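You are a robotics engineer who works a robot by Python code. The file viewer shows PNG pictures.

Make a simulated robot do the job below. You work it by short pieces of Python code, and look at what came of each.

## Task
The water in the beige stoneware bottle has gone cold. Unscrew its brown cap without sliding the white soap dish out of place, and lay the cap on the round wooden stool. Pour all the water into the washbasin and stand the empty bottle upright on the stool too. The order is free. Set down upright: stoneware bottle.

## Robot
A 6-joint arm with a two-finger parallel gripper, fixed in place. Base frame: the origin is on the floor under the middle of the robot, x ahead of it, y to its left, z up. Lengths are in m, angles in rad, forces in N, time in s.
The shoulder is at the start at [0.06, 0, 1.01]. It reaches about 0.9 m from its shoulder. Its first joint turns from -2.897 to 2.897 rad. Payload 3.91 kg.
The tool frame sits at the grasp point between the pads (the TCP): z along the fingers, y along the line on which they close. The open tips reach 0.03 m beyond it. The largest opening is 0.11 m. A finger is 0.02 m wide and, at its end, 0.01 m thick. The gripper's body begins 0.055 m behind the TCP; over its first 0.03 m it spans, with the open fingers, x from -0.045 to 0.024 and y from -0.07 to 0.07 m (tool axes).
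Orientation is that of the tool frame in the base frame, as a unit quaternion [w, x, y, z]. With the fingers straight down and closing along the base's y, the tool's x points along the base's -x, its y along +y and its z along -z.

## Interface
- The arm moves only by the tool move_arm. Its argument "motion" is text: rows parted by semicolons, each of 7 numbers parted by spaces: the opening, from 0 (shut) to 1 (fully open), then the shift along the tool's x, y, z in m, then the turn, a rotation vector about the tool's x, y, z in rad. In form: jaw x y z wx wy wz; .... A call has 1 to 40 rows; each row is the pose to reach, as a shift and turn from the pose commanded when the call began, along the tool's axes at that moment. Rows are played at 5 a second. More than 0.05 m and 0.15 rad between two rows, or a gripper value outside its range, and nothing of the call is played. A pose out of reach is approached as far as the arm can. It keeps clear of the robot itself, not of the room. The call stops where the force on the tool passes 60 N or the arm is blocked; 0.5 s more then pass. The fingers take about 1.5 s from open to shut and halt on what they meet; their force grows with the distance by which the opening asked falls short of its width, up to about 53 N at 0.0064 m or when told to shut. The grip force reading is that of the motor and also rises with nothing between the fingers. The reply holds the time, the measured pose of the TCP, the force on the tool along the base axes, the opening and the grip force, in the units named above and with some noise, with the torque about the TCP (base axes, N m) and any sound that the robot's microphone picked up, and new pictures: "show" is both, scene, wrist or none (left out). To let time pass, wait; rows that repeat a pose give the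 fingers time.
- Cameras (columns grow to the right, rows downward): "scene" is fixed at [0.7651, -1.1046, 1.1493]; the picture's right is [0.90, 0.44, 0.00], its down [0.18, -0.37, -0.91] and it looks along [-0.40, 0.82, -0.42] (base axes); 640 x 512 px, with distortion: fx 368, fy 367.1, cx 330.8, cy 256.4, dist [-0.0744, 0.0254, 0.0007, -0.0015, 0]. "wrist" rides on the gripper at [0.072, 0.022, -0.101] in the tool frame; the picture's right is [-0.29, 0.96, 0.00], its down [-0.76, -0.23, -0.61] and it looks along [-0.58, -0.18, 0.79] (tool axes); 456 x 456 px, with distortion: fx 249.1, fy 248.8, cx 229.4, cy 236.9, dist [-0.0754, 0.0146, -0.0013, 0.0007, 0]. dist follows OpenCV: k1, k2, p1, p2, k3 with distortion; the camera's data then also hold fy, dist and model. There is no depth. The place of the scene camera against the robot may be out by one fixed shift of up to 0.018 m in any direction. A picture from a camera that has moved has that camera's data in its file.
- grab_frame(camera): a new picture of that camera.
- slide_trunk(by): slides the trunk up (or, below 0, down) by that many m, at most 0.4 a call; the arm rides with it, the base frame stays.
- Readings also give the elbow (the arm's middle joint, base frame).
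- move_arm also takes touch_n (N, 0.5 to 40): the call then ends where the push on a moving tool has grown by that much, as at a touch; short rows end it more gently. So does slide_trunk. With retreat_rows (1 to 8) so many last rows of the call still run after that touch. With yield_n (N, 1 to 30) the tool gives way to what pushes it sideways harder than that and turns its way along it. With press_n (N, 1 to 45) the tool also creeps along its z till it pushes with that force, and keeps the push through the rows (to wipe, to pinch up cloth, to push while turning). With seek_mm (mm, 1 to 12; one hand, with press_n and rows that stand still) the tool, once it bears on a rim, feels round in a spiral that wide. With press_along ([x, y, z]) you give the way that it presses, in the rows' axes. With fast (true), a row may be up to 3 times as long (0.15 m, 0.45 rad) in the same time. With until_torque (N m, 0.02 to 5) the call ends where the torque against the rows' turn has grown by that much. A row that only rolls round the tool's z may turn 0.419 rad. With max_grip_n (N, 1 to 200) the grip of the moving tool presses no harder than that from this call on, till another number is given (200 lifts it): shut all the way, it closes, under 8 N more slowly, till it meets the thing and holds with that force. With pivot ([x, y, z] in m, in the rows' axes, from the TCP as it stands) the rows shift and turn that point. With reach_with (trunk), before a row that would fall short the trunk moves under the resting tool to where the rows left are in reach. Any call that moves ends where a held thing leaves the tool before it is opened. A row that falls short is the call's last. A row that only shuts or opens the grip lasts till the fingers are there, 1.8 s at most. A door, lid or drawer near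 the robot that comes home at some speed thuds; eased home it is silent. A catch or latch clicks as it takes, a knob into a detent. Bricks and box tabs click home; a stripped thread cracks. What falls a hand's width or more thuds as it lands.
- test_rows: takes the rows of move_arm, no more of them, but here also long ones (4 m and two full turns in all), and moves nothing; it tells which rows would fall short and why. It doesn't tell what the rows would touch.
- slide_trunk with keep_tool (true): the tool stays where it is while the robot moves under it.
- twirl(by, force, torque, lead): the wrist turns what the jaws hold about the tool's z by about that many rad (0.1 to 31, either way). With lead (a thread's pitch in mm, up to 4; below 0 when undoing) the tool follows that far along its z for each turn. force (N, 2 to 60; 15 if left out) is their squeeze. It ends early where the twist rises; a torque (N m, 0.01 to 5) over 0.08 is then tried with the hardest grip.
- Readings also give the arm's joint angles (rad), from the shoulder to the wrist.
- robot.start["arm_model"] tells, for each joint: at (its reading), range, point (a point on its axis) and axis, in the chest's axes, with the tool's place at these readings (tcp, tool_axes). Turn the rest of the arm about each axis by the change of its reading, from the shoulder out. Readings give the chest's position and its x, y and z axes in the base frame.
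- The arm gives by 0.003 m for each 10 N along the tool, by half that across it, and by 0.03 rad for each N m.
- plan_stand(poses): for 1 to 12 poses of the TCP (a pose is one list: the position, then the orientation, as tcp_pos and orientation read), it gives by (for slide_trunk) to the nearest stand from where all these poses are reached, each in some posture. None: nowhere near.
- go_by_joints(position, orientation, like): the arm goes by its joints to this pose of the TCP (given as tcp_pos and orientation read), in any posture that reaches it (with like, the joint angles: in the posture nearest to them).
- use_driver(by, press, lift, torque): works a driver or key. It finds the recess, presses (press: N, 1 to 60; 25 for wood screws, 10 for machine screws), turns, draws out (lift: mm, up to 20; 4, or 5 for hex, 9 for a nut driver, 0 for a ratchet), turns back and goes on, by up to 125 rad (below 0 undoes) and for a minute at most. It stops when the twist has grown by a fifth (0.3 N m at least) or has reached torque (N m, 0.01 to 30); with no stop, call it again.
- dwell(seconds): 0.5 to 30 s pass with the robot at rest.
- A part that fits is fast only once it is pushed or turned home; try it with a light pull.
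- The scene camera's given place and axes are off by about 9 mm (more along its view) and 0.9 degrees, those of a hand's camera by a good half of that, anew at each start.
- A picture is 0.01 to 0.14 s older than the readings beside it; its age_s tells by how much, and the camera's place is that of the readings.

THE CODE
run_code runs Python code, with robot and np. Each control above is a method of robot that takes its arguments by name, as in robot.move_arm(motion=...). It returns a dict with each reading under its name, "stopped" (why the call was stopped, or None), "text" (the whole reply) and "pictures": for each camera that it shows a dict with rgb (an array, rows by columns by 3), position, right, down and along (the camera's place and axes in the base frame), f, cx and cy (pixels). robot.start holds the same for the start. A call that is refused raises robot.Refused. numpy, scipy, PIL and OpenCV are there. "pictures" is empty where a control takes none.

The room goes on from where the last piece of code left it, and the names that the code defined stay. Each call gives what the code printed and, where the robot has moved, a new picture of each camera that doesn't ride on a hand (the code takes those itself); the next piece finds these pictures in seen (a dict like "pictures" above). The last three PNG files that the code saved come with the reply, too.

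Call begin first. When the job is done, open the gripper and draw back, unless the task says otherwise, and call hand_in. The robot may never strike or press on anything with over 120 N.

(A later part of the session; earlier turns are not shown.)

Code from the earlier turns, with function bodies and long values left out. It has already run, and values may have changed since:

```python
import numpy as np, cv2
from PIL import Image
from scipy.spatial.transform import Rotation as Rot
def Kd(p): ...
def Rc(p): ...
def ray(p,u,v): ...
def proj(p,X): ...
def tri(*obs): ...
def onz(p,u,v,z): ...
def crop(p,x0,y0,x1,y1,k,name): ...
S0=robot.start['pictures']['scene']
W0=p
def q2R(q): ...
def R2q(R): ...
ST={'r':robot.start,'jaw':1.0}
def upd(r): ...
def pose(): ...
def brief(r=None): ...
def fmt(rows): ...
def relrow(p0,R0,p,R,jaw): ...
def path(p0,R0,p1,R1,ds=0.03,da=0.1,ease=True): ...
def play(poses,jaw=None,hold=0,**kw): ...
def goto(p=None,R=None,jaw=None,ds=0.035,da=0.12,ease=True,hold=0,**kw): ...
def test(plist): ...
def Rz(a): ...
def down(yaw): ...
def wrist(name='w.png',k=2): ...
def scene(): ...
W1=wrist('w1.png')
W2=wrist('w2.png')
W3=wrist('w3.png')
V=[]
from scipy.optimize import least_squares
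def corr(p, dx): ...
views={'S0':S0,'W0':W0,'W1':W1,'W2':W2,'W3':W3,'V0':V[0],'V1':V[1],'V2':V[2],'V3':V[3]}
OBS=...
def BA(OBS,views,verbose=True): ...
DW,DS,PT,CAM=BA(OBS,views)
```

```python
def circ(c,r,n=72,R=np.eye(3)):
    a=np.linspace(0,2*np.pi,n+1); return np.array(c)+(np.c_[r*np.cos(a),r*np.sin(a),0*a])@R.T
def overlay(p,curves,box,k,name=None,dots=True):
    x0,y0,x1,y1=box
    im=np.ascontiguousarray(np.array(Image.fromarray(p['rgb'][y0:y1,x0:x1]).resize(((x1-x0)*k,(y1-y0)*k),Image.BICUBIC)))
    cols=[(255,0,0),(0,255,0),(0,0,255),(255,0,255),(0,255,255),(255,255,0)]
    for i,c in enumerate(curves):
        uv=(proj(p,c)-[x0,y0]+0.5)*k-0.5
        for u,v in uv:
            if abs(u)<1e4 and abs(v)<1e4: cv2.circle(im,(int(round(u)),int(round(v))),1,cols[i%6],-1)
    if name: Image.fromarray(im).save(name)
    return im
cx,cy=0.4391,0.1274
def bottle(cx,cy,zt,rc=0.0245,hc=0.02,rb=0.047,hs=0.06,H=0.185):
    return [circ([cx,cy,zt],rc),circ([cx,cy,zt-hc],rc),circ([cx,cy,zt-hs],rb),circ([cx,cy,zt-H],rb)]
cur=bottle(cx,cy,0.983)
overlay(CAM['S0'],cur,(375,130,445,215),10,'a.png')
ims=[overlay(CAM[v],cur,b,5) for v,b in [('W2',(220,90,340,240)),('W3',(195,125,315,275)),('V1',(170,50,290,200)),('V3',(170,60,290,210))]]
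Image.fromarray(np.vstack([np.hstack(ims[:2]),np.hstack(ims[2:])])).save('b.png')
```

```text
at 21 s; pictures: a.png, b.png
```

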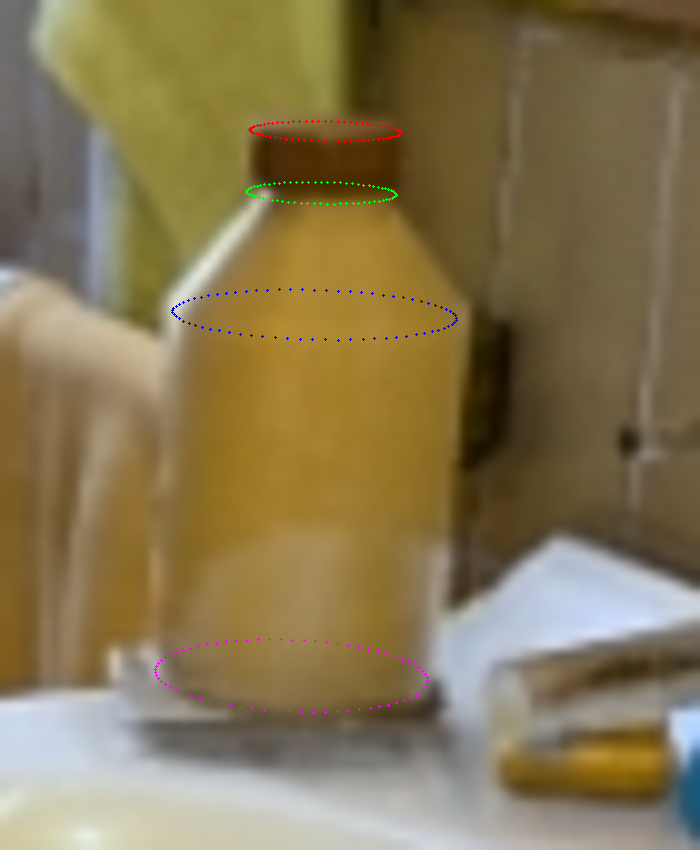

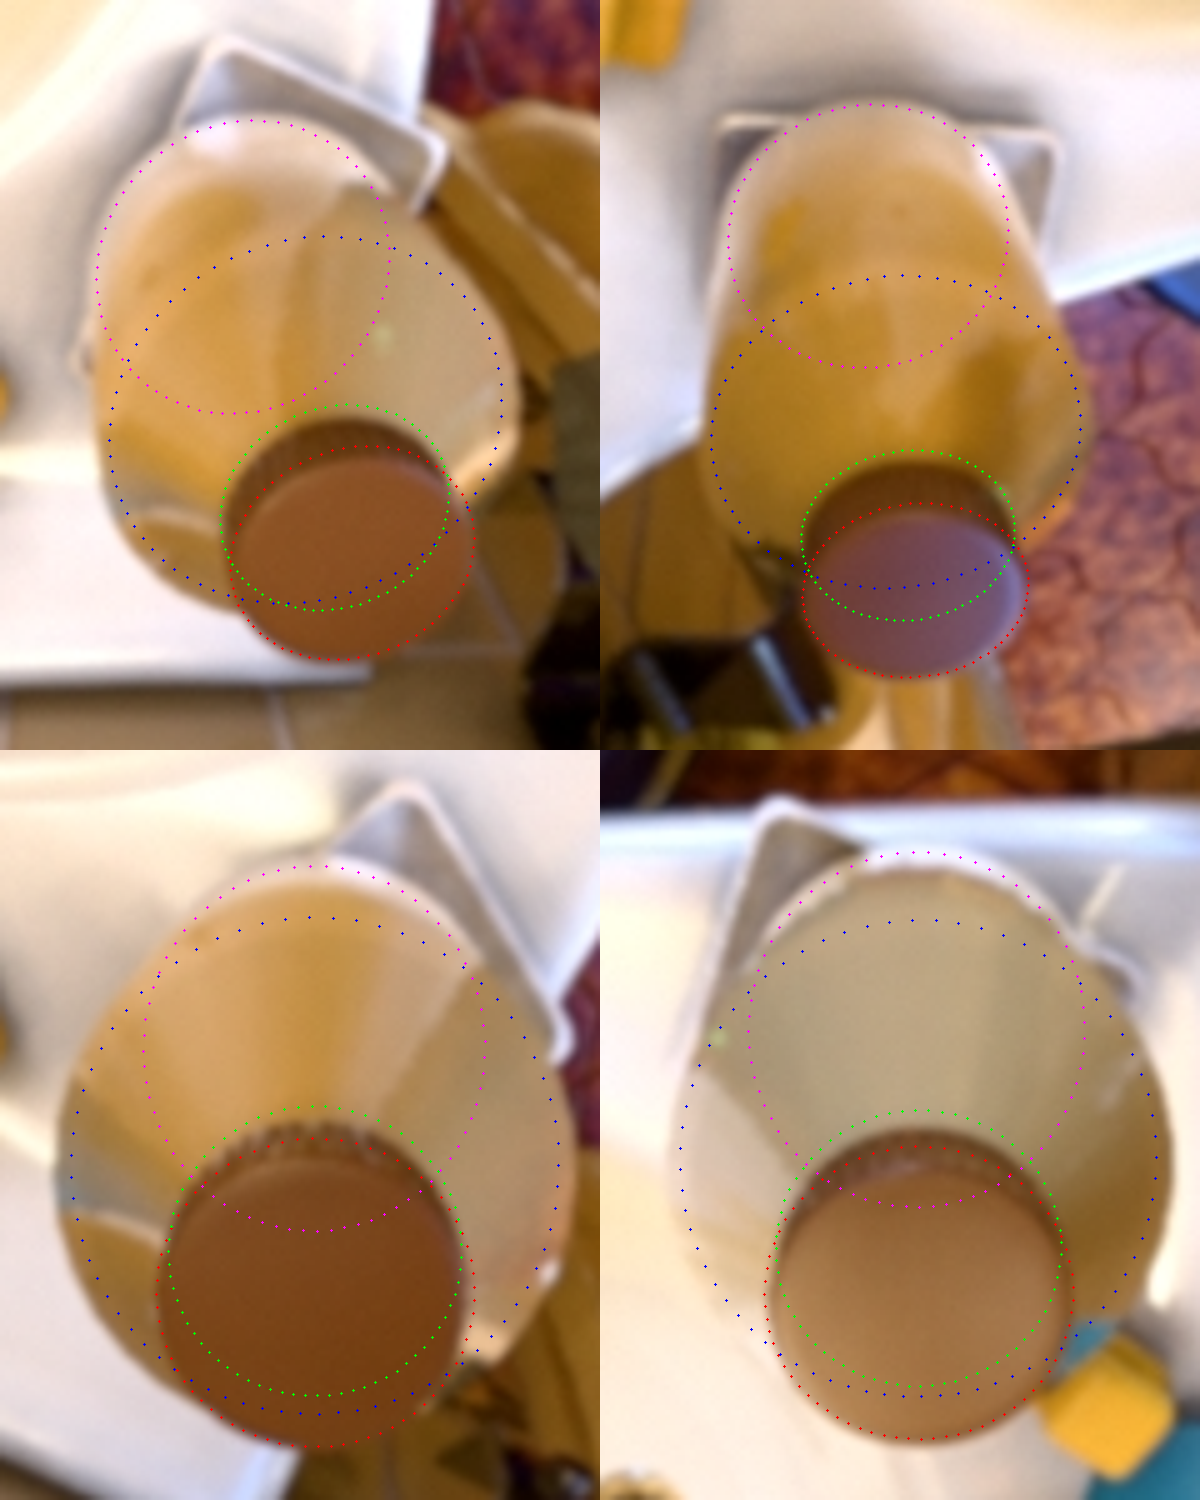

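```python
def wr(name='w.png',k=2):
    w=wrist(name,k); return corr(w,DW)
def sc(): return corr(scene(),DS)
r=goto([0.42,-0.15,1.07],down(0)); brief()
A1=wr('a.png')
r=goto([0.40,-0.55,0.98],down(0)); brief()
A2=wr('b.png')
r=goto([0.42,-0.55,0.92],down(-70)); brief()
A3=wr('c.png')
```

```text
t 24.1 pos [0.418, -0.1498, 1.0727] q [0.002, 0.005, 1.0, 0.0] F [0.1, -0.1, -0.3] T [0.0, -0.02, 0.0] w 0.1101 gf 0.0 
  J [0.394, 0.255, 0.0, 1.501, 0.002, 1.381, -0.386] elbow [0.1175, -0.0243, 1.3699] trunk [-0.45, 0.14] stopped None {}
t 28.6 pos [0.4047, -0.5488, 0.9802] q [-0.002, -0.004, 1.0, -0.002] F [0.1, 0.3, -0.4] T [0.02, 0.01, 0.0] w 0.1101 gf 0.1 
  J [1.009, 1.096, 0.0, 0.433, -0.003, 1.611, -1.018] elbow [0.2262, -0.2643, 1.201] trunk [-0.45, 0.14] stopped None {}
t 32.1 pos [0.4197, -0.5495, 0.9204] q [-0.003, 0.574, 0.819, 0.001] F [0.0, -0.6, -1.3] T [0.01, -0.02, 0.02] w 0.1101 gf 0.1 
  J [0.991, 1.171, 0.0, 0.468, -0.002, 1.508, 0.23] elbow [0.2373, -0.2716, 1.1793] trunk [-0.45, 0.14] stopped None {}
at 32 s; pictures: scene, a.png, b.png, c.png
```

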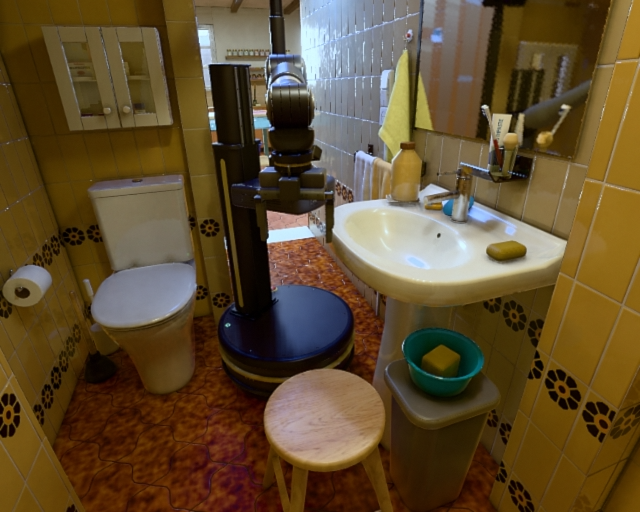

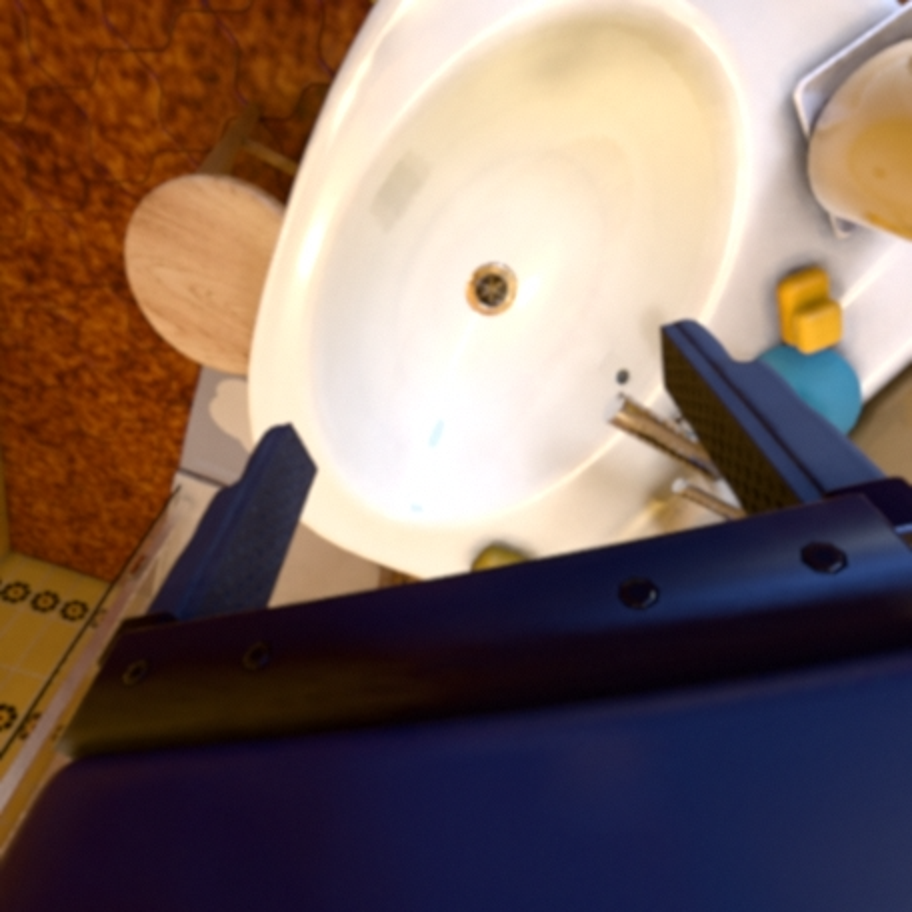

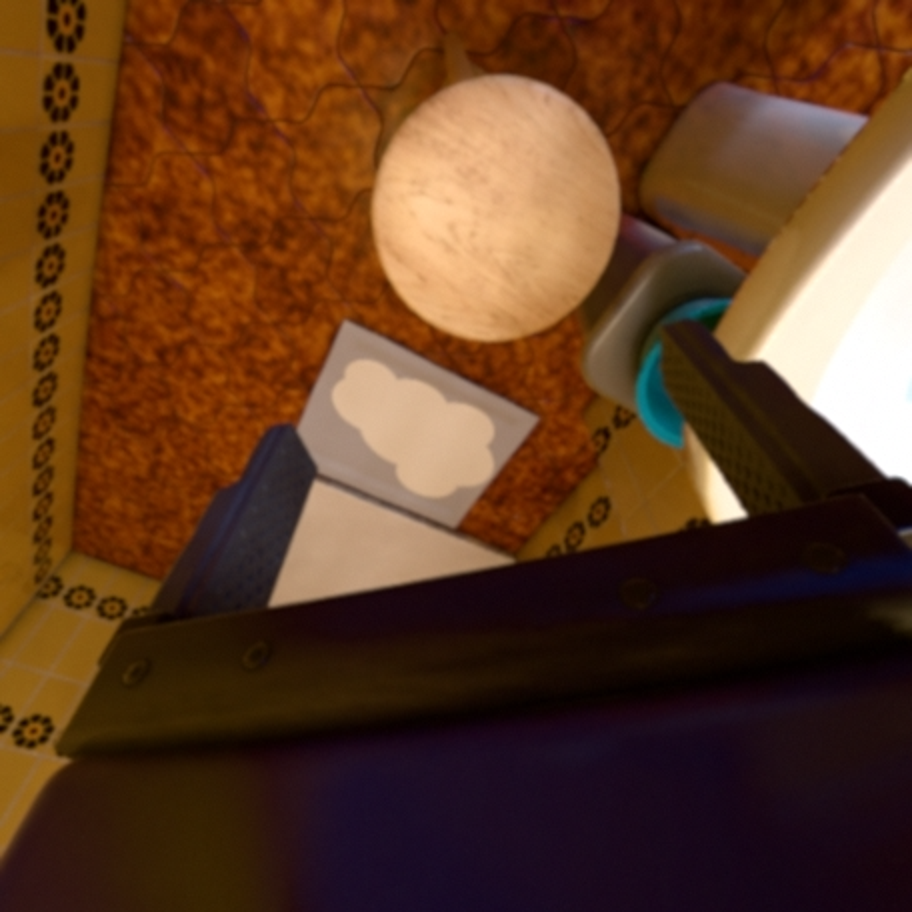

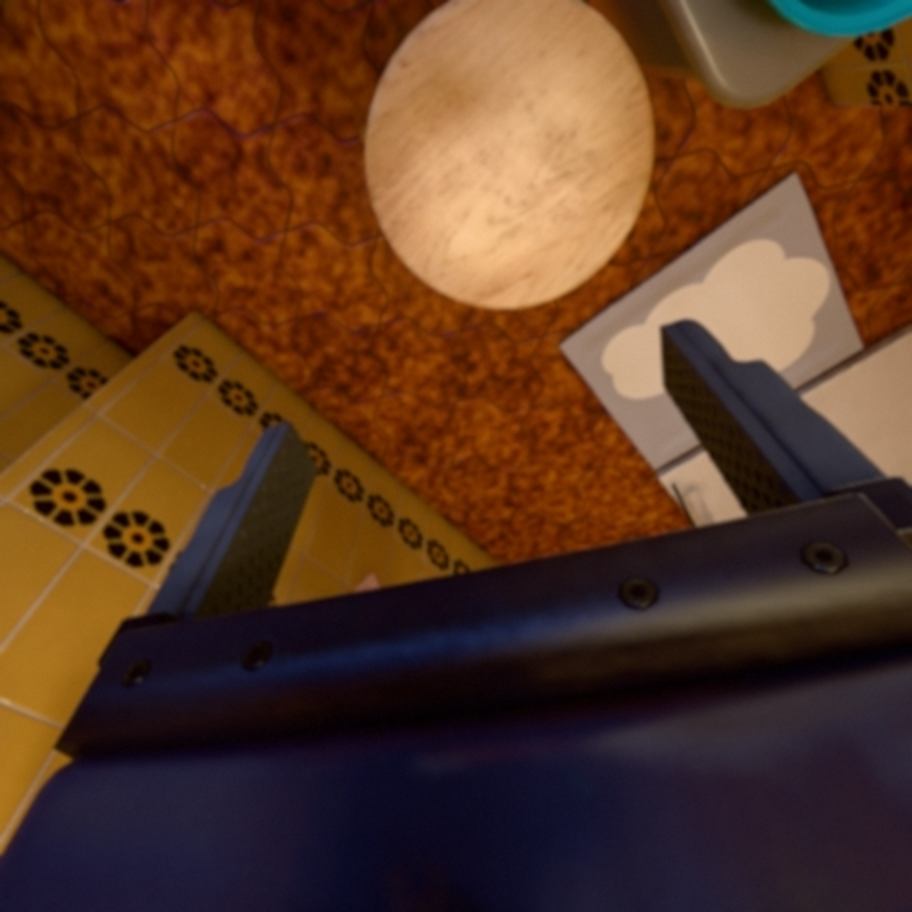

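```python
S1=CAM['S0']
so=[(A2,u/2-.25,v/2-.25) for u,v in [(372,210),(497,73),(620,205),(497,341),(408,115),(585,110),(585,300),(410,305)]]+[(A3,u/2-.25,v/2-.25) for u,v in [(366,150),(654,140),(510,309),(405,262),(615,255),(400,45)]]+[(A1,u/2-.25,v/2-.25) for u,v in [(125,255),(200,174),(160,335),(235,373)]]+[(S1,u,v) for u,v in [(264,420),(385,412),(324,368.5)]]
def f(x): return [np.linalg.norm(onz_(p,u,v,x[2])[:2]-x[:2])-x[3] for p,u,v in so]
def onz_(p,u,v,z):
    o,w=ray(p,u,v);return (o+w*(z-o[2])/w[2])
s=least_squares(f,[0.477,-0.55,0.45,0.15]);print(s.x.round(4),s.fun.round(4))
STOOL=s.x
print('outer',[tuple(onz(A1,u/2,v/2,0.79)[:2]) for u,v in [(380,0),(330,90),(290,195),(258,310),(248,400),(300,522),(420,578)]])
print('outer',[tuple(onz(CAM['W1'],u/2,v/2,0.79)[:2]) for u,v in [(600,212),(500,152),(400,119),(320,135),(250,185),(200,260),(170,350),(157,450)]])
print('bowl',[tuple(onz(A1,u/2,v/2,0.78)[:2]) for u,v in [(690,5),(745,110),(735,240),(690,350),(600,455),(470,523),(370,505),(315,410),(318,290),(380,160),(470,55),(560,5)]])
AM=robot.start['arm_model']
def FK(q,chest):
    T=np.eye(4);pts=[]
    for i in range(7):
        a=np.array(AM['axis'][i]);p=np.array(AM['point'][i])
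        pts.append(T[:3,:3]@p+T[:3,3]+chest)
        if np.linalg.norm(a)<0.5: continue
        R=Rot.from_rotvec(a/np.linalg.norm(a)*(q[i]-AM['at'][i])).as_matrix()
        M=np.eye(4);M[:3,:3]=R;M[:3,3]=p-R@p;T=T@M
    return T[:3,:3]@np.array(AM['tcp'])+T[:3,3]+chest, T[:3,:3]@np.array(AM['tool_axes']).T, np.array(pts)
print(FK(r['joint angles'],np.array(r['chest position'])))
overlay(S1,[circ(STOOL[:3],STOOL[3])],(220,300,520,512),4,'a.png');
```

```text
[ 0.46   -0.5287  0.4388  0.147 ] [-0.0018  0.0001  0.0012  0.0016 -0.0005  0.001   0.0046 -0.0022 -0.0021
  0.0004  0.0003 -0.0022  0.003  -0.0008  0.0011  0.0015  0.0023 -0.0033
  0.0039 -0.0059 -0.0019]
outer [(np.float64(0.2872), np.float64(-0.162)), (np.float64(0.3185), np.float64(-0.2083)), (np.float64(0.3653), np.float64(-0.2608)), (np.float64(0.4313), np.float64(-0.3245)), (np.float64(0.5008), np.float64(-0.3759)), (np.float64(0.6487), np.float64(-0.4028)), (np.float64(0.7712), np.float64(-0.3101))]
outer [(np.float64(0.3545), np.float64(0.1256)), (np.float64(0.2955), np.float64(0.0626)), (np.float64(0.2564), np.float64(0.0016)), (np.float64(0.2487), np.float64(-0.0553)), (np.float64(0.2618), np.float64(-0.1186)), (np.float64(0.2972), np.float64(-0.185)), (np.float64(0.3563), np.float64(-0.2561)), (np.float64(0.4465), np.float64(-0.3384))]
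bowl [(np.float64(0.3407), np.float64(0.0149)), (np.float64(0.4054), np.float64(0.0477)), (np.float64(0.4893), np.float64(0.0415)), (np.float64(0.5717), np.float64(0.005)), (np.float64(0.6604), np.float64(-0.0837)), (np.float64(0.7114), np.float64(-0.2312)), (np.float64(0.6556), np.float64(-0.3254)), (np.float64(0.5329), np.float64(-0.3277)), (np.float64(0.434), np.float64(-0.2753)), (np.float64(0.3652), np.float64(-0.1945)), (np.float64(0.3275), np.float64(-0.1191)), (np.float64(0.3194), np.float64(-0.0606))]
(array([ 0.41855993, -0.54975658,  0.92115327]), array([[-0.34269939,  0.93943531, -0.00433423],
       [ 0.93943129,  0.34271566,  0.00385738],
       [ 0.00510926, -0.00274973, -0.99998334]]), array([[ 5.98000000e-02, -1.00000000e-03,  8.44200000e-01],
       [ 5.97331292e-02, -1.05214501e-03,  1.00990004e+00],
       [ 1.14805966e-01, -8.52781426e-02,  1.05232685e+00],
       [ 2.36954244e-01, -2.71846283e-01,  1.17907572e+00],
       [ 2.94611244e-01, -3.59901287e-01,  1.14177952e+00],
       [ 4.19471330e-01, -5.50603573e-01,  1.12614952e+00],
       [ 4.19222340e-01, -5.50292255e-01,  1.05615058e+00]]))
at 32 s; pictures: a.png
```

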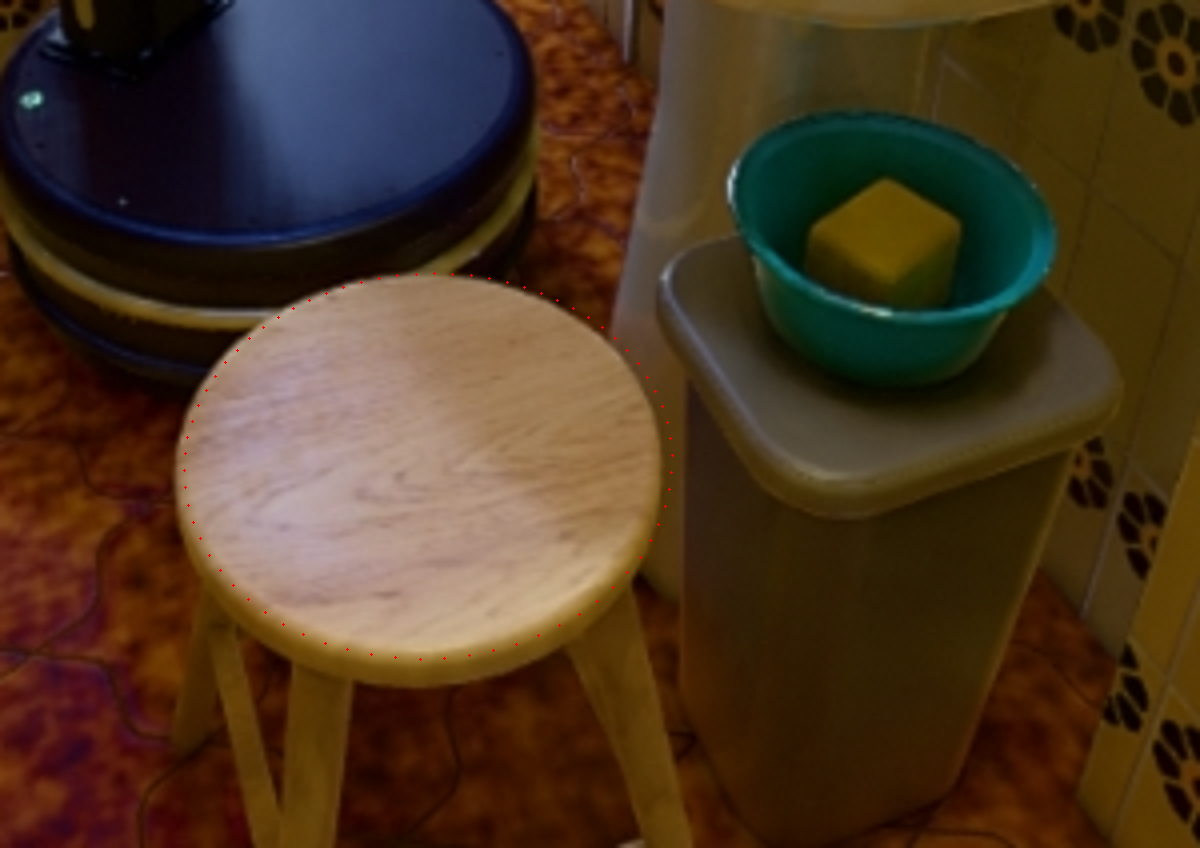

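```python
def avg(n=5):
    rs=[robot.dwell(seconds=0.5) for _ in range(n)]
    r=dict(rs[-1])
    for k in ('tcp_pos','ft_force','torque'): r[k]=np.mean([x[k] for x in rs],0).round(4).tolist()
    r['grip_width']=round(float(np.mean([x['grip_width'] for x in rs])),4)
    r['orientation']=np.round(R2q(Rot.from_matrix([q2R(x['orientation']) for x in rs]).mean().as_matrix()),4).tolist()
    return upd(r)
def grip(j,**kw):
    ST['jaw']=j; return upd(robot.move_arm(motion=fmt([[j,0,0,0,0,0,0]]*2),**kw))
r=goto([0.40,-0.45,1.07],down(-30)); brief()
r=goto([0.439,0.1274,1.07],down(40),jaw=0.0); brief()
avg(4); r=goto([0.4391,0.1274,1.035],down(40),hold=2); avg(5); brief()
B1=wr('a.png')
overlay(B1,bottle(0.4391,0.1274,0.984,rc=0.0235,rb=0.0495),(100,30,380,330),3,'a.png');
```

```text
t 34.8 pos [0.3997, -0.452, 1.0689] q [0.003, 0.259, 0.966, -0.001] F [-0.4, 0.0, 0.7] T [-0.01, -0.02, 0.02] w 0.1101 gf 0.0 
  J [0.925, 0.75, 0.0, 0.794, 0.0, 1.59, -0.401] elbow [0.1936, -0.1814, 1.2973] trunk [-0.45, 0.14] stopped None {}
t 40.8 pos [0.4384, 0.1291, 1.0698] q [-0.002, -0.342, 0.94, -0.002] F [0.2, -0.7, -0.5] T [-0.03, -0.03, 0.01] w 0.0 gf 37.9 
  J [-0.332, 0.29, 0.0, 1.468, -0.005, 1.388, -0.367] elbow [0.1303, 0.023, 1.3646] trunk [-0.45, 0.14] stopped None {}
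t 46.3 pos [0.438, 0.1276, 1.0349] q [0.002, -0.3431, 0.9393, 0.002] F [-0.06, 0.18, 0.02] T [-0.004, -0.004, 0.014] w 0.0 gf 37.8 
  J [-0.319, 0.316, 0.0, 1.546, 0.003, 1.276, -0.38] elbow [0.139, 0.0257, 1.3657] trunk [-0.45, 0.14] stopped None {}
at 46 s; pictures: scene, a.png
```

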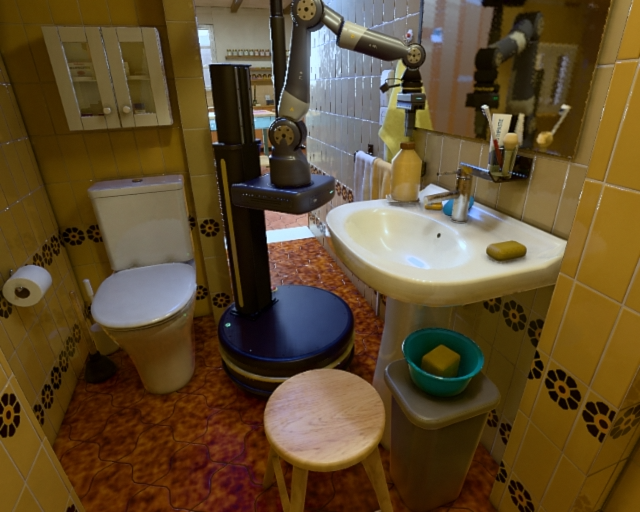

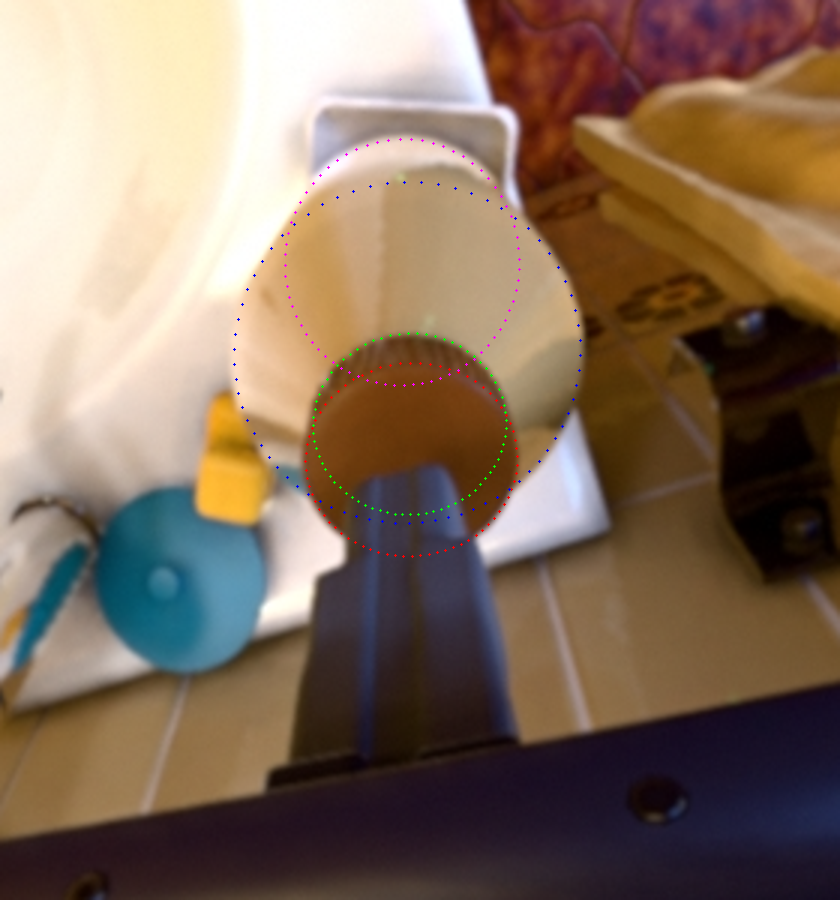

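```python
r=goto([0.4391,0.1274,1.005],down(40),ds=0.002,ease=False,touch_n=2.5); print(r['text']); avg(4); brief()
```

```text
time: 49.0
tcp_pos: [0.4396, 0.1269, 1.0157]
orientation: [0.002, -0.343, 0.939, 0.002]
ft_force: [0.6, -0.6, 1.8]
torque: [-0.06, 0.01, 0.02]
grip_width: 0.0
gripper_force: 37.3
joint angles: [-0.319, 0.339, 0.0, 1.578, 0.003, 1.22, -0.38]
elbow: [0.1497, 0.0306, 1.3618]
joints allow a turn about the tool's z of: [3.316, -2.618]
trunk travel left (down, up): [-0.45, 0.14]
chest position: [0.0, 0.0011, 1.01]
chest axes: [[1.0, 0.0, -0.0005], [0.0, 1.0, -0.0006], [0.0005, 0.0006, 1.0]]
stopped in row 11: the force on the tool changed by as much as was asked; the commanded pose now lies on the row's line, as far along as the tool got
t 51.0 pos [0.4397, 0.1265, 1.0157] q [0.002, -0.3431, 0.9393, 0.002] F [0.525, 1.5, 1.8] T [0.025, 0.01, -0.0175] w 0.0 gf 37.8 
  J [-0.318, 0.339, 0.0, 1.578, 0.005, 1.22, -0.382] elbow [0.1497, 0.0306, 1.3618] trunk [-0.45, 0.14] stopped None {}
at 51 s; pictures: scene
```

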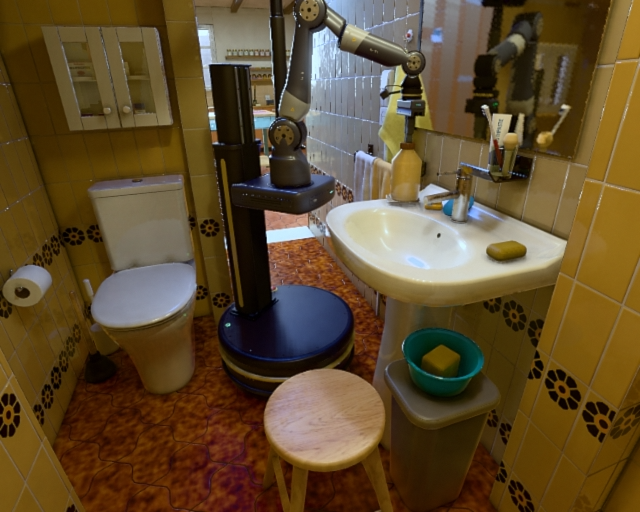

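```python
r=goto([0.4391,0.1274,1.03],down(40)); grip(0.65); avg(4)
r=goto([0.4391,0.1274,0.9975],down(40),ds=0.005,ease=False,touch_n=4); avg(4); brief()
B2=wr('a.png')
r=grip(0.47); avg(2); brief()
B3=wr(None)
overlay(B3,bottle(0.4391,0.1274,0.9857,rc=0.0235,rb=0.0495,hs=0.061),(100,60,380,360),3,'b.png');
```

```text
t 59.0 pos [0.4399, 0.1276, 0.9977] q [0.001, -0.3431, 0.9393, 0.0] F [0.625, -0.3, 0.125] T [0.0075, -0.005, -0.0075] w 0.0712 gf 0.1 
  J [-0.323, 0.361, 0.0, 1.604, 0.002, 1.175, -0.375] elbow [0.1565, 0.0301, 1.3606] trunk [-0.45, 0.14] stopped None {}
t 61.1 pos [0.4396, 0.1276, 0.9972] q [0.0, -0.3419, 0.9397, 0.004] F [0.1, 0.45, -0.05] T [-0.005, 0.015, -0.005] w 0.0521 gf 0.0 
  J [-0.319, 0.361, 0.0, 1.604, 0.01, 1.176, -0.382] elbow [0.1557, 0.032, 1.3617] trunk [-0.45, 0.14] stopped None {}
at 61 s; pictures: scene, a.png, b.png
```

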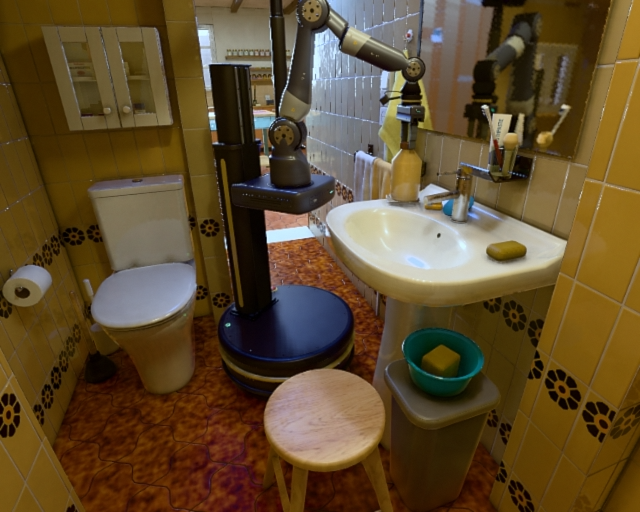

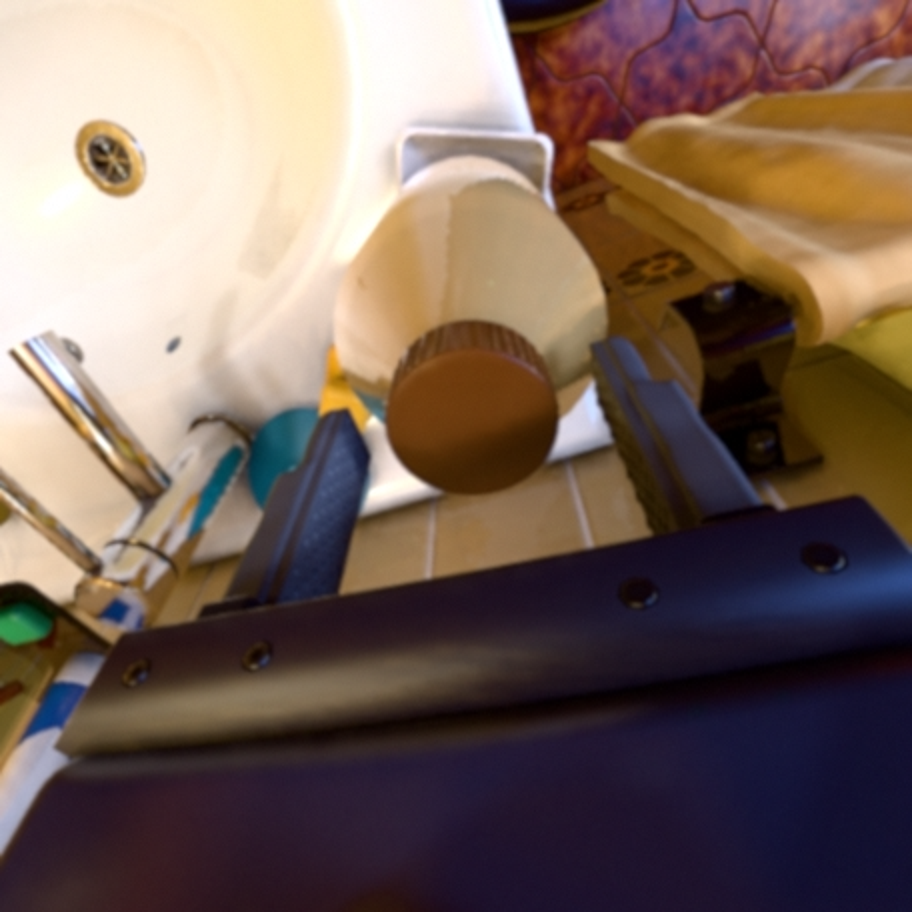

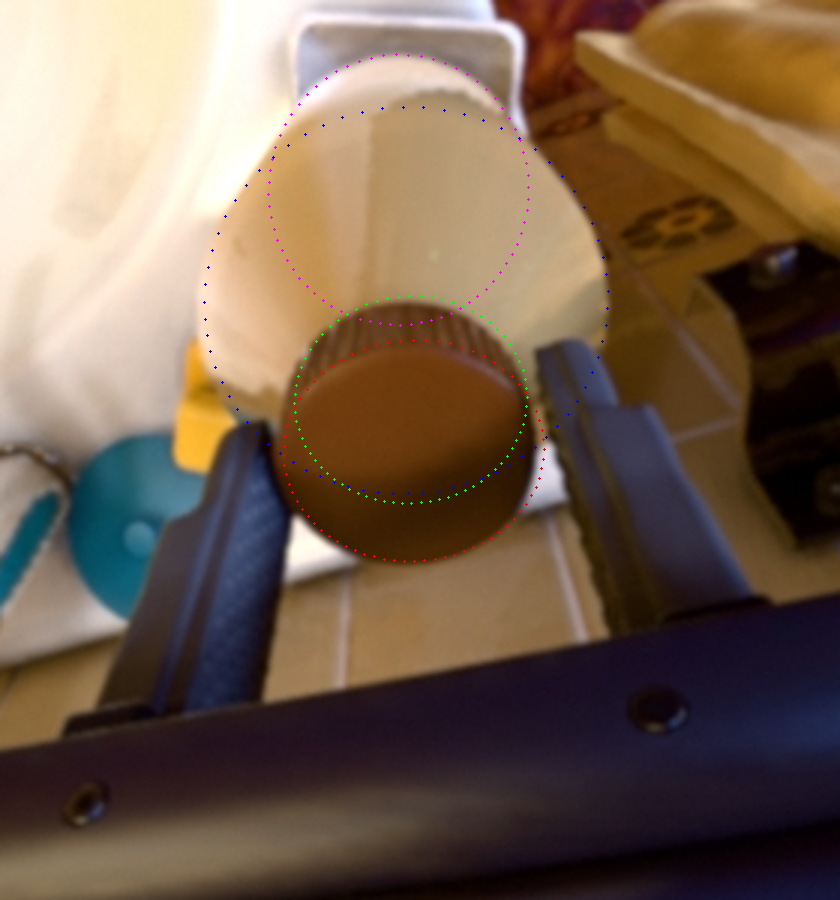

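```python
upd(robot.move_arm(motion=fmt([[0.47,0,-0.0007,0,0,0,0]]*2)))
r=grip(0.0,max_grip_n=6); avg(3); brief()
r=grip(0.0,max_grip_n=200); avg(3); brief()
B4=wr('a.png')
```

```text
t 65.4 pos [0.4396, 0.1275, 0.9985] q [0.002, -0.3419, 0.9397, 0.004] F [-1.7667, 1.1333, 1.6667] T [-0.0367, -0.0133, -0.02] w 0.0475 gf 6.5 
  J [-0.318, 0.361, 0.0, 1.606, 0.009, 1.169, -0.382] elbow [0.1556, 0.033, 1.362] trunk [-0.45, 0.14] stopped None {}
t 67.3 pos [0.4395, 0.1273, 0.9985] q [0.002, -0.3419, 0.9397, 0.004] F [-0.9333, 1.6667, 1.1333] T [0.02, -0.0333, -0.0133] w 0.0467 gf 49.0 
  J [-0.318, 0.36, 0.0, 1.607, 0.009, 1.169, -0.382] elbow [0.1556, 0.033, 1.362] trunk [-0.45, 0.14] stopped None {}
at 67 s; pictures: scene, a.png
```

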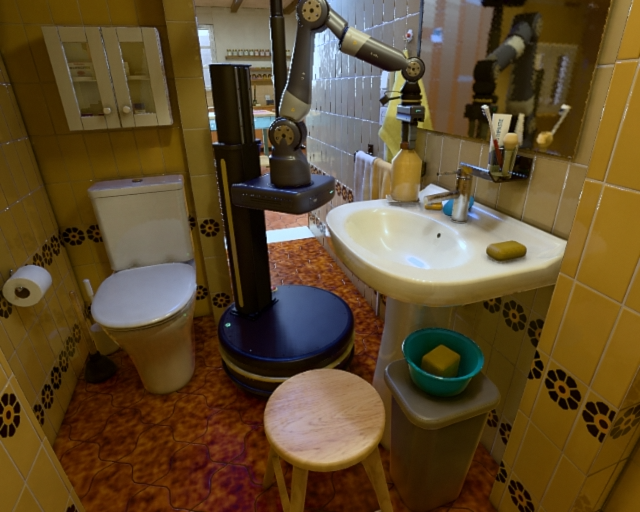

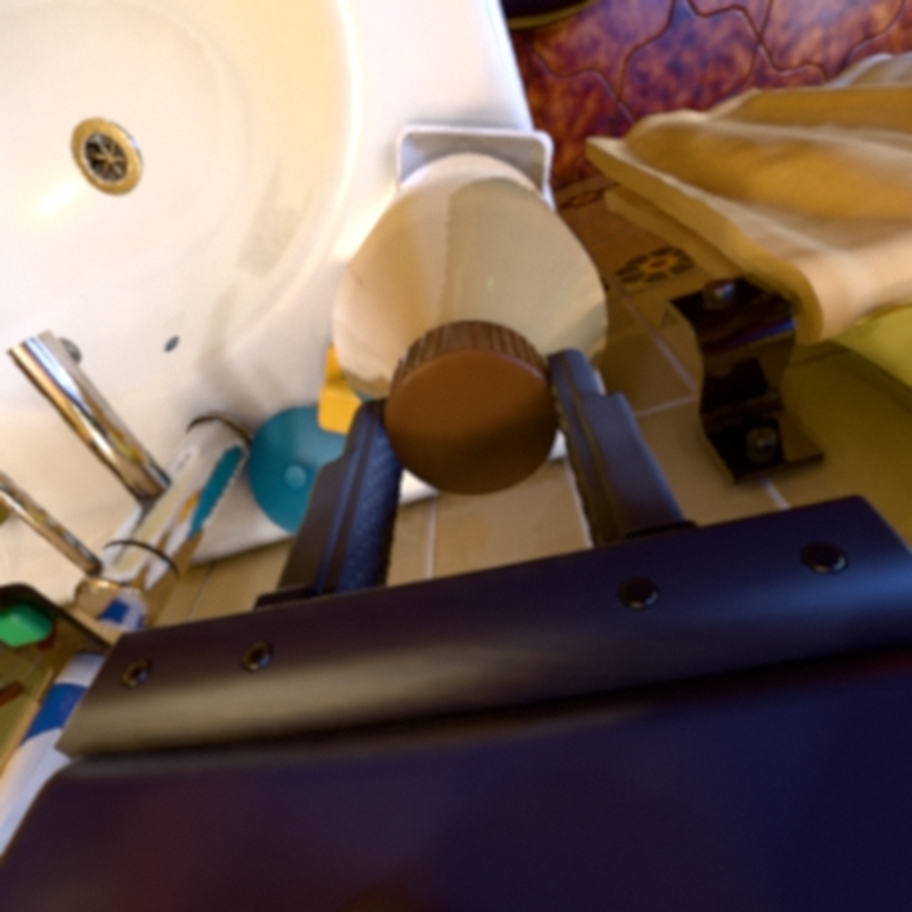

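```python
p,R=pose()
r=goto(p+[0,0,0.015],R,ds=0.003); avg(4); brief()
B5=wr('a.png')
```

```text
t 71.2 pos [0.4423, 0.1257, 1.0147] q [0.002, -0.341, 0.94, 0.004] F [-0.45, -0.175, -15.55] T [0.0125, -0.0125, 0.0075] w 0.0467 gf 48.3 
  J [-0.316, 0.344, 0.0, 1.578, 0.009, 1.216, -0.384] elbow [0.1474, 0.0298, 1.3658] trunk [-0.45, 0.14] stopped None {}
at 71 s; pictures: scene, a.png
```

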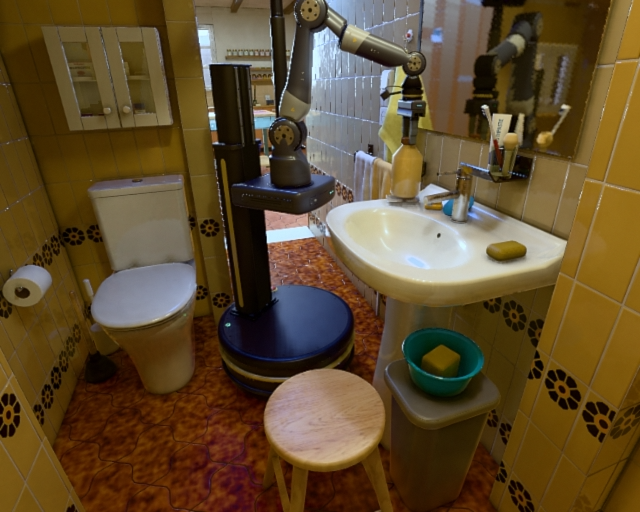

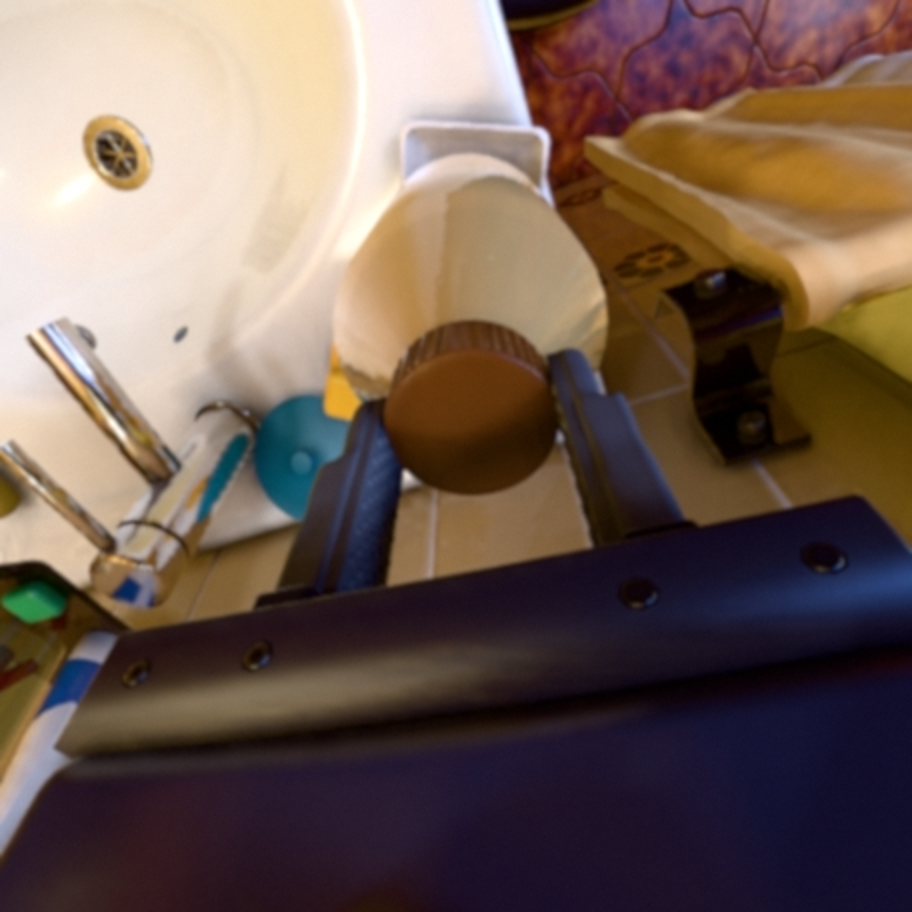

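```python
r=goto([0.44,0.126,1.06],down(40),ds=0.012); brief()
r=goto([0.39,-0.05,1.06],down(10),ds=0.02,da=0.08); brief()
r=goto([0.38,-0.48,1.04],down(-60),ds=0.025,da=0.08); brief()
B6=wr('a.png')
S2=sc(); crop(S2,370,160,470,240,9,'b.png')
```

```text
t 72.8 pos [0.4386, 0.1277, 1.0581] q [0.002, -0.341, 0.94, -0.001] F [-0.4, 0.4, -16.1] T [0.02, -0.02, 0.0] w 0.0467 gf 48.7 
  J [-0.325, 0.291, 0.0, 1.501, -0.002, 1.344, -0.372] elbow [0.1323, 0.0268, 1.3672] trunk [-0.45, 0.14] stopped None {}
t 76.1 pos [0.39, -0.0495, 1.0611] q [-0.002, -0.086, 0.996, -0.001] F [0.5, -0.2, -15.6] T [0.04, -0.01, 0.01] w 0.0467 gf 48.9 
  J [0.15, 0.119, 0.0, 1.693, -0.002, 1.333, -0.325] elbow [0.073, -0.0027, 1.3729] trunk [-0.45, 0.14] stopped None {}
t 82.4 pos [0.3795, -0.4799, 1.0399] q [-0.002, 0.498, 0.867, 0.0] F [0.0, -0.2, -15.4] T [-0.03, -0.02, 0.02] w 0.0467 gf 48.7 
  J [0.983, 0.799, 0.0, 0.798, -0.002, 1.545, 0.059] elbow [0.1939, -0.2009, 1.2848] trunk [-0.45, 0.14] stopped None {}
at 82 s; pictures: scene, a.png, b.png
```

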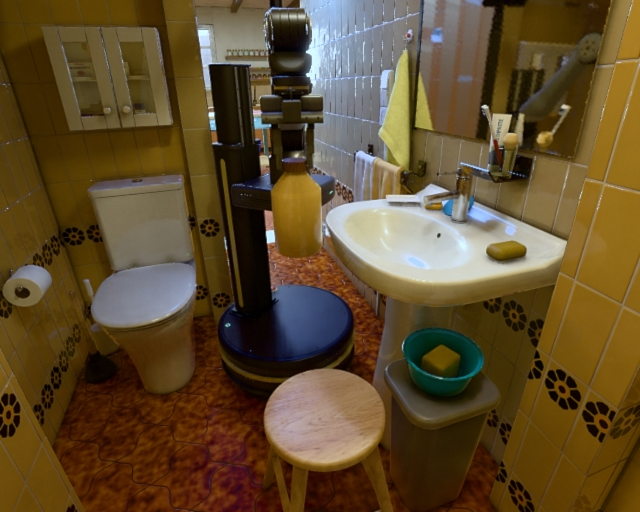

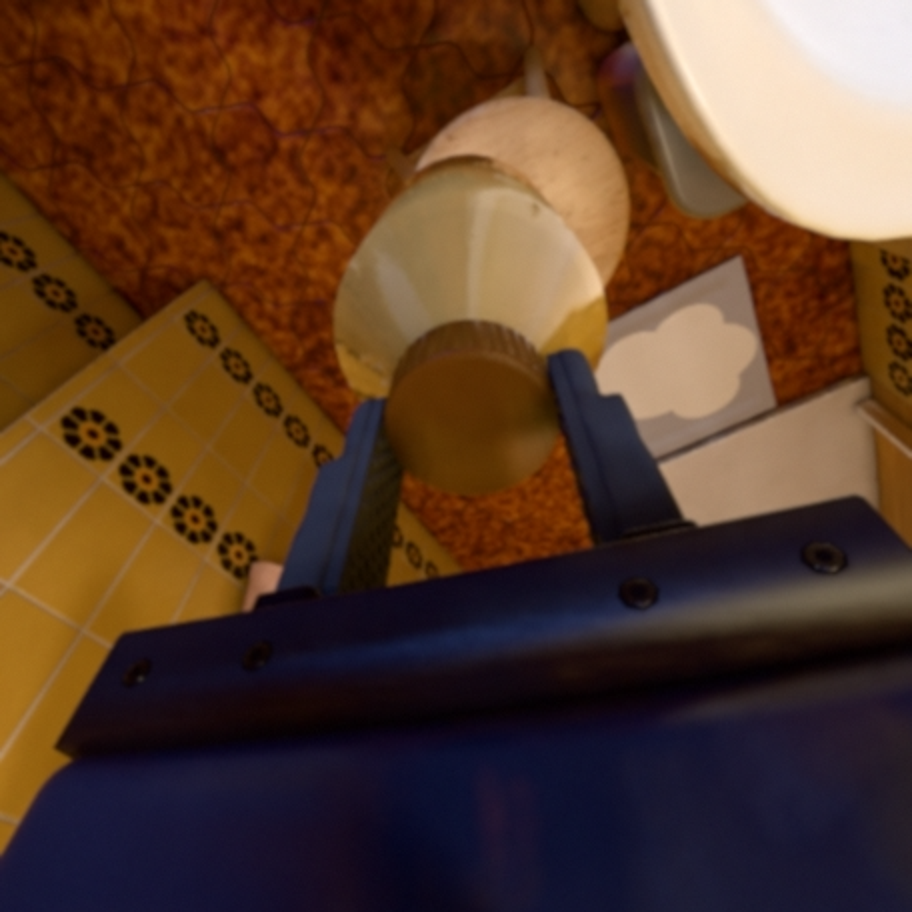

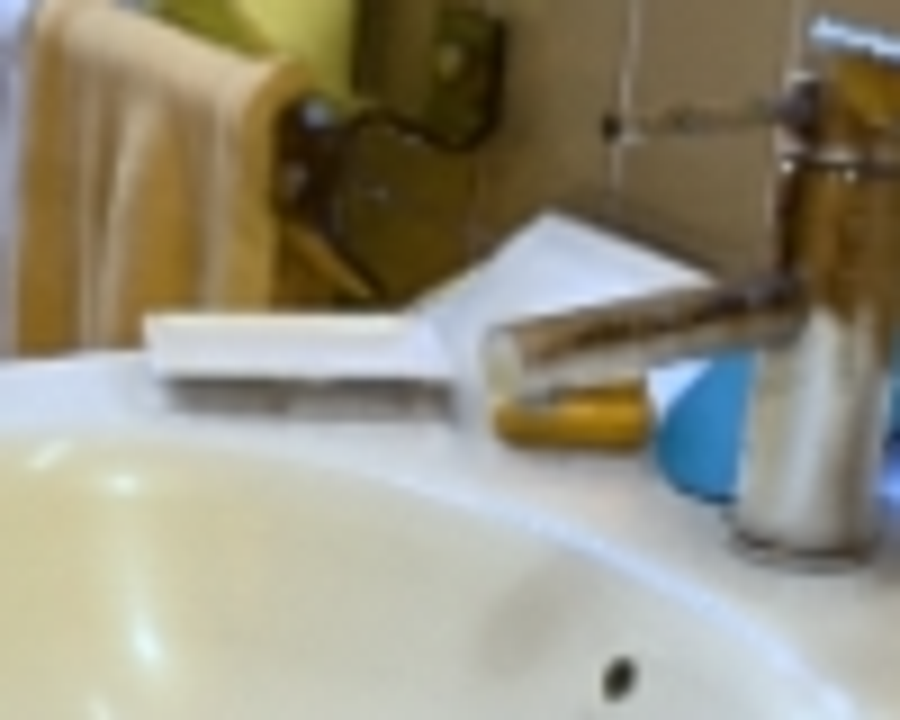

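```python
r=goto([0.40,-0.52,1.0],down(-30),ds=0.02,da=0.08); brief()
r=upd(robot.slide_trunk(by=-0.12)); brief()
r=goto([0.43,-0.53,0.70],down(-30),ds=0.02,da=0.08); brief()
r=goto([0.468,-0.511,0.675],down(-30),ds=0.012,da=0.08); avg(4); brief()
B7=wr('a.png')
S2=sc(); p,R=pose(); overlay(S2,bottle(p[0],p[1],p[2]-0.0128,rc=0.0235,rb=0.0495,hs=0.061)+[circ(STOOL[:3],STOOL[3])],(220,180,460,480),4,'b.png');
```

```text
t 84.7 pos [0.4014, -0.521, 1.0008] q [0.0, 0.26, 0.966, 0.001] F [0.5, 0.1, -14.9] T [0.0, 0.02, 0.01] w 0.0467 gf 48.3 
  J [0.991, 0.974, 0.0, 0.604, 0.002, 1.562, -0.464] elbow [0.2158, -0.2391, 1.2367] trunk [-0.45, 0.14] stopped None {}
t 86.8 pos [0.4009, -0.5203, 0.8803] q [0.0, 0.26, 0.966, 0.001] F [-0.4, 0.3, -14.6] T [-0.01, -0.03, 0.01] w 0.0467 gf 48.8 
  J [0.991, 0.974, 0.0, 0.602, 0.002, 1.564, -0.464] elbow [0.2138, -0.2402, 1.1179] trunk [-0.33, 0.26] stopped None {}
t 89.9 pos [0.4312, -0.5294, 0.6995] q [0.0, 0.26, 0.966, 0.001] F [-0.1, 0.5, -14.6] T [-0.03, -0.02, -0.02] w 0.0467 gf 48.4 
  J [0.962, 1.237, 0.0, 0.646, 0.002, 1.258, -0.435] elbow [0.2513, -0.2752, 1.0362] trunk [-0.33, 0.26] stopped None {}
t 93.5 pos [0.4676, -0.5105, 0.6756] q [0.001, 0.2559, 0.9667, -0.0022] F [-0.025, 0.025, -14.875] T [-0.0025, -0.015, -0.0125] w 0.0467 gf 49.1 
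  J [0.899, 1.299, 0.0, 0.595, 0.0, 1.241, -0.38] elbow [0.2721, -0.2667, 1.0167] trunk [-0.33, 0.26] stopped None {}
at 94 s; pictures: scene, a.png, b.png
```

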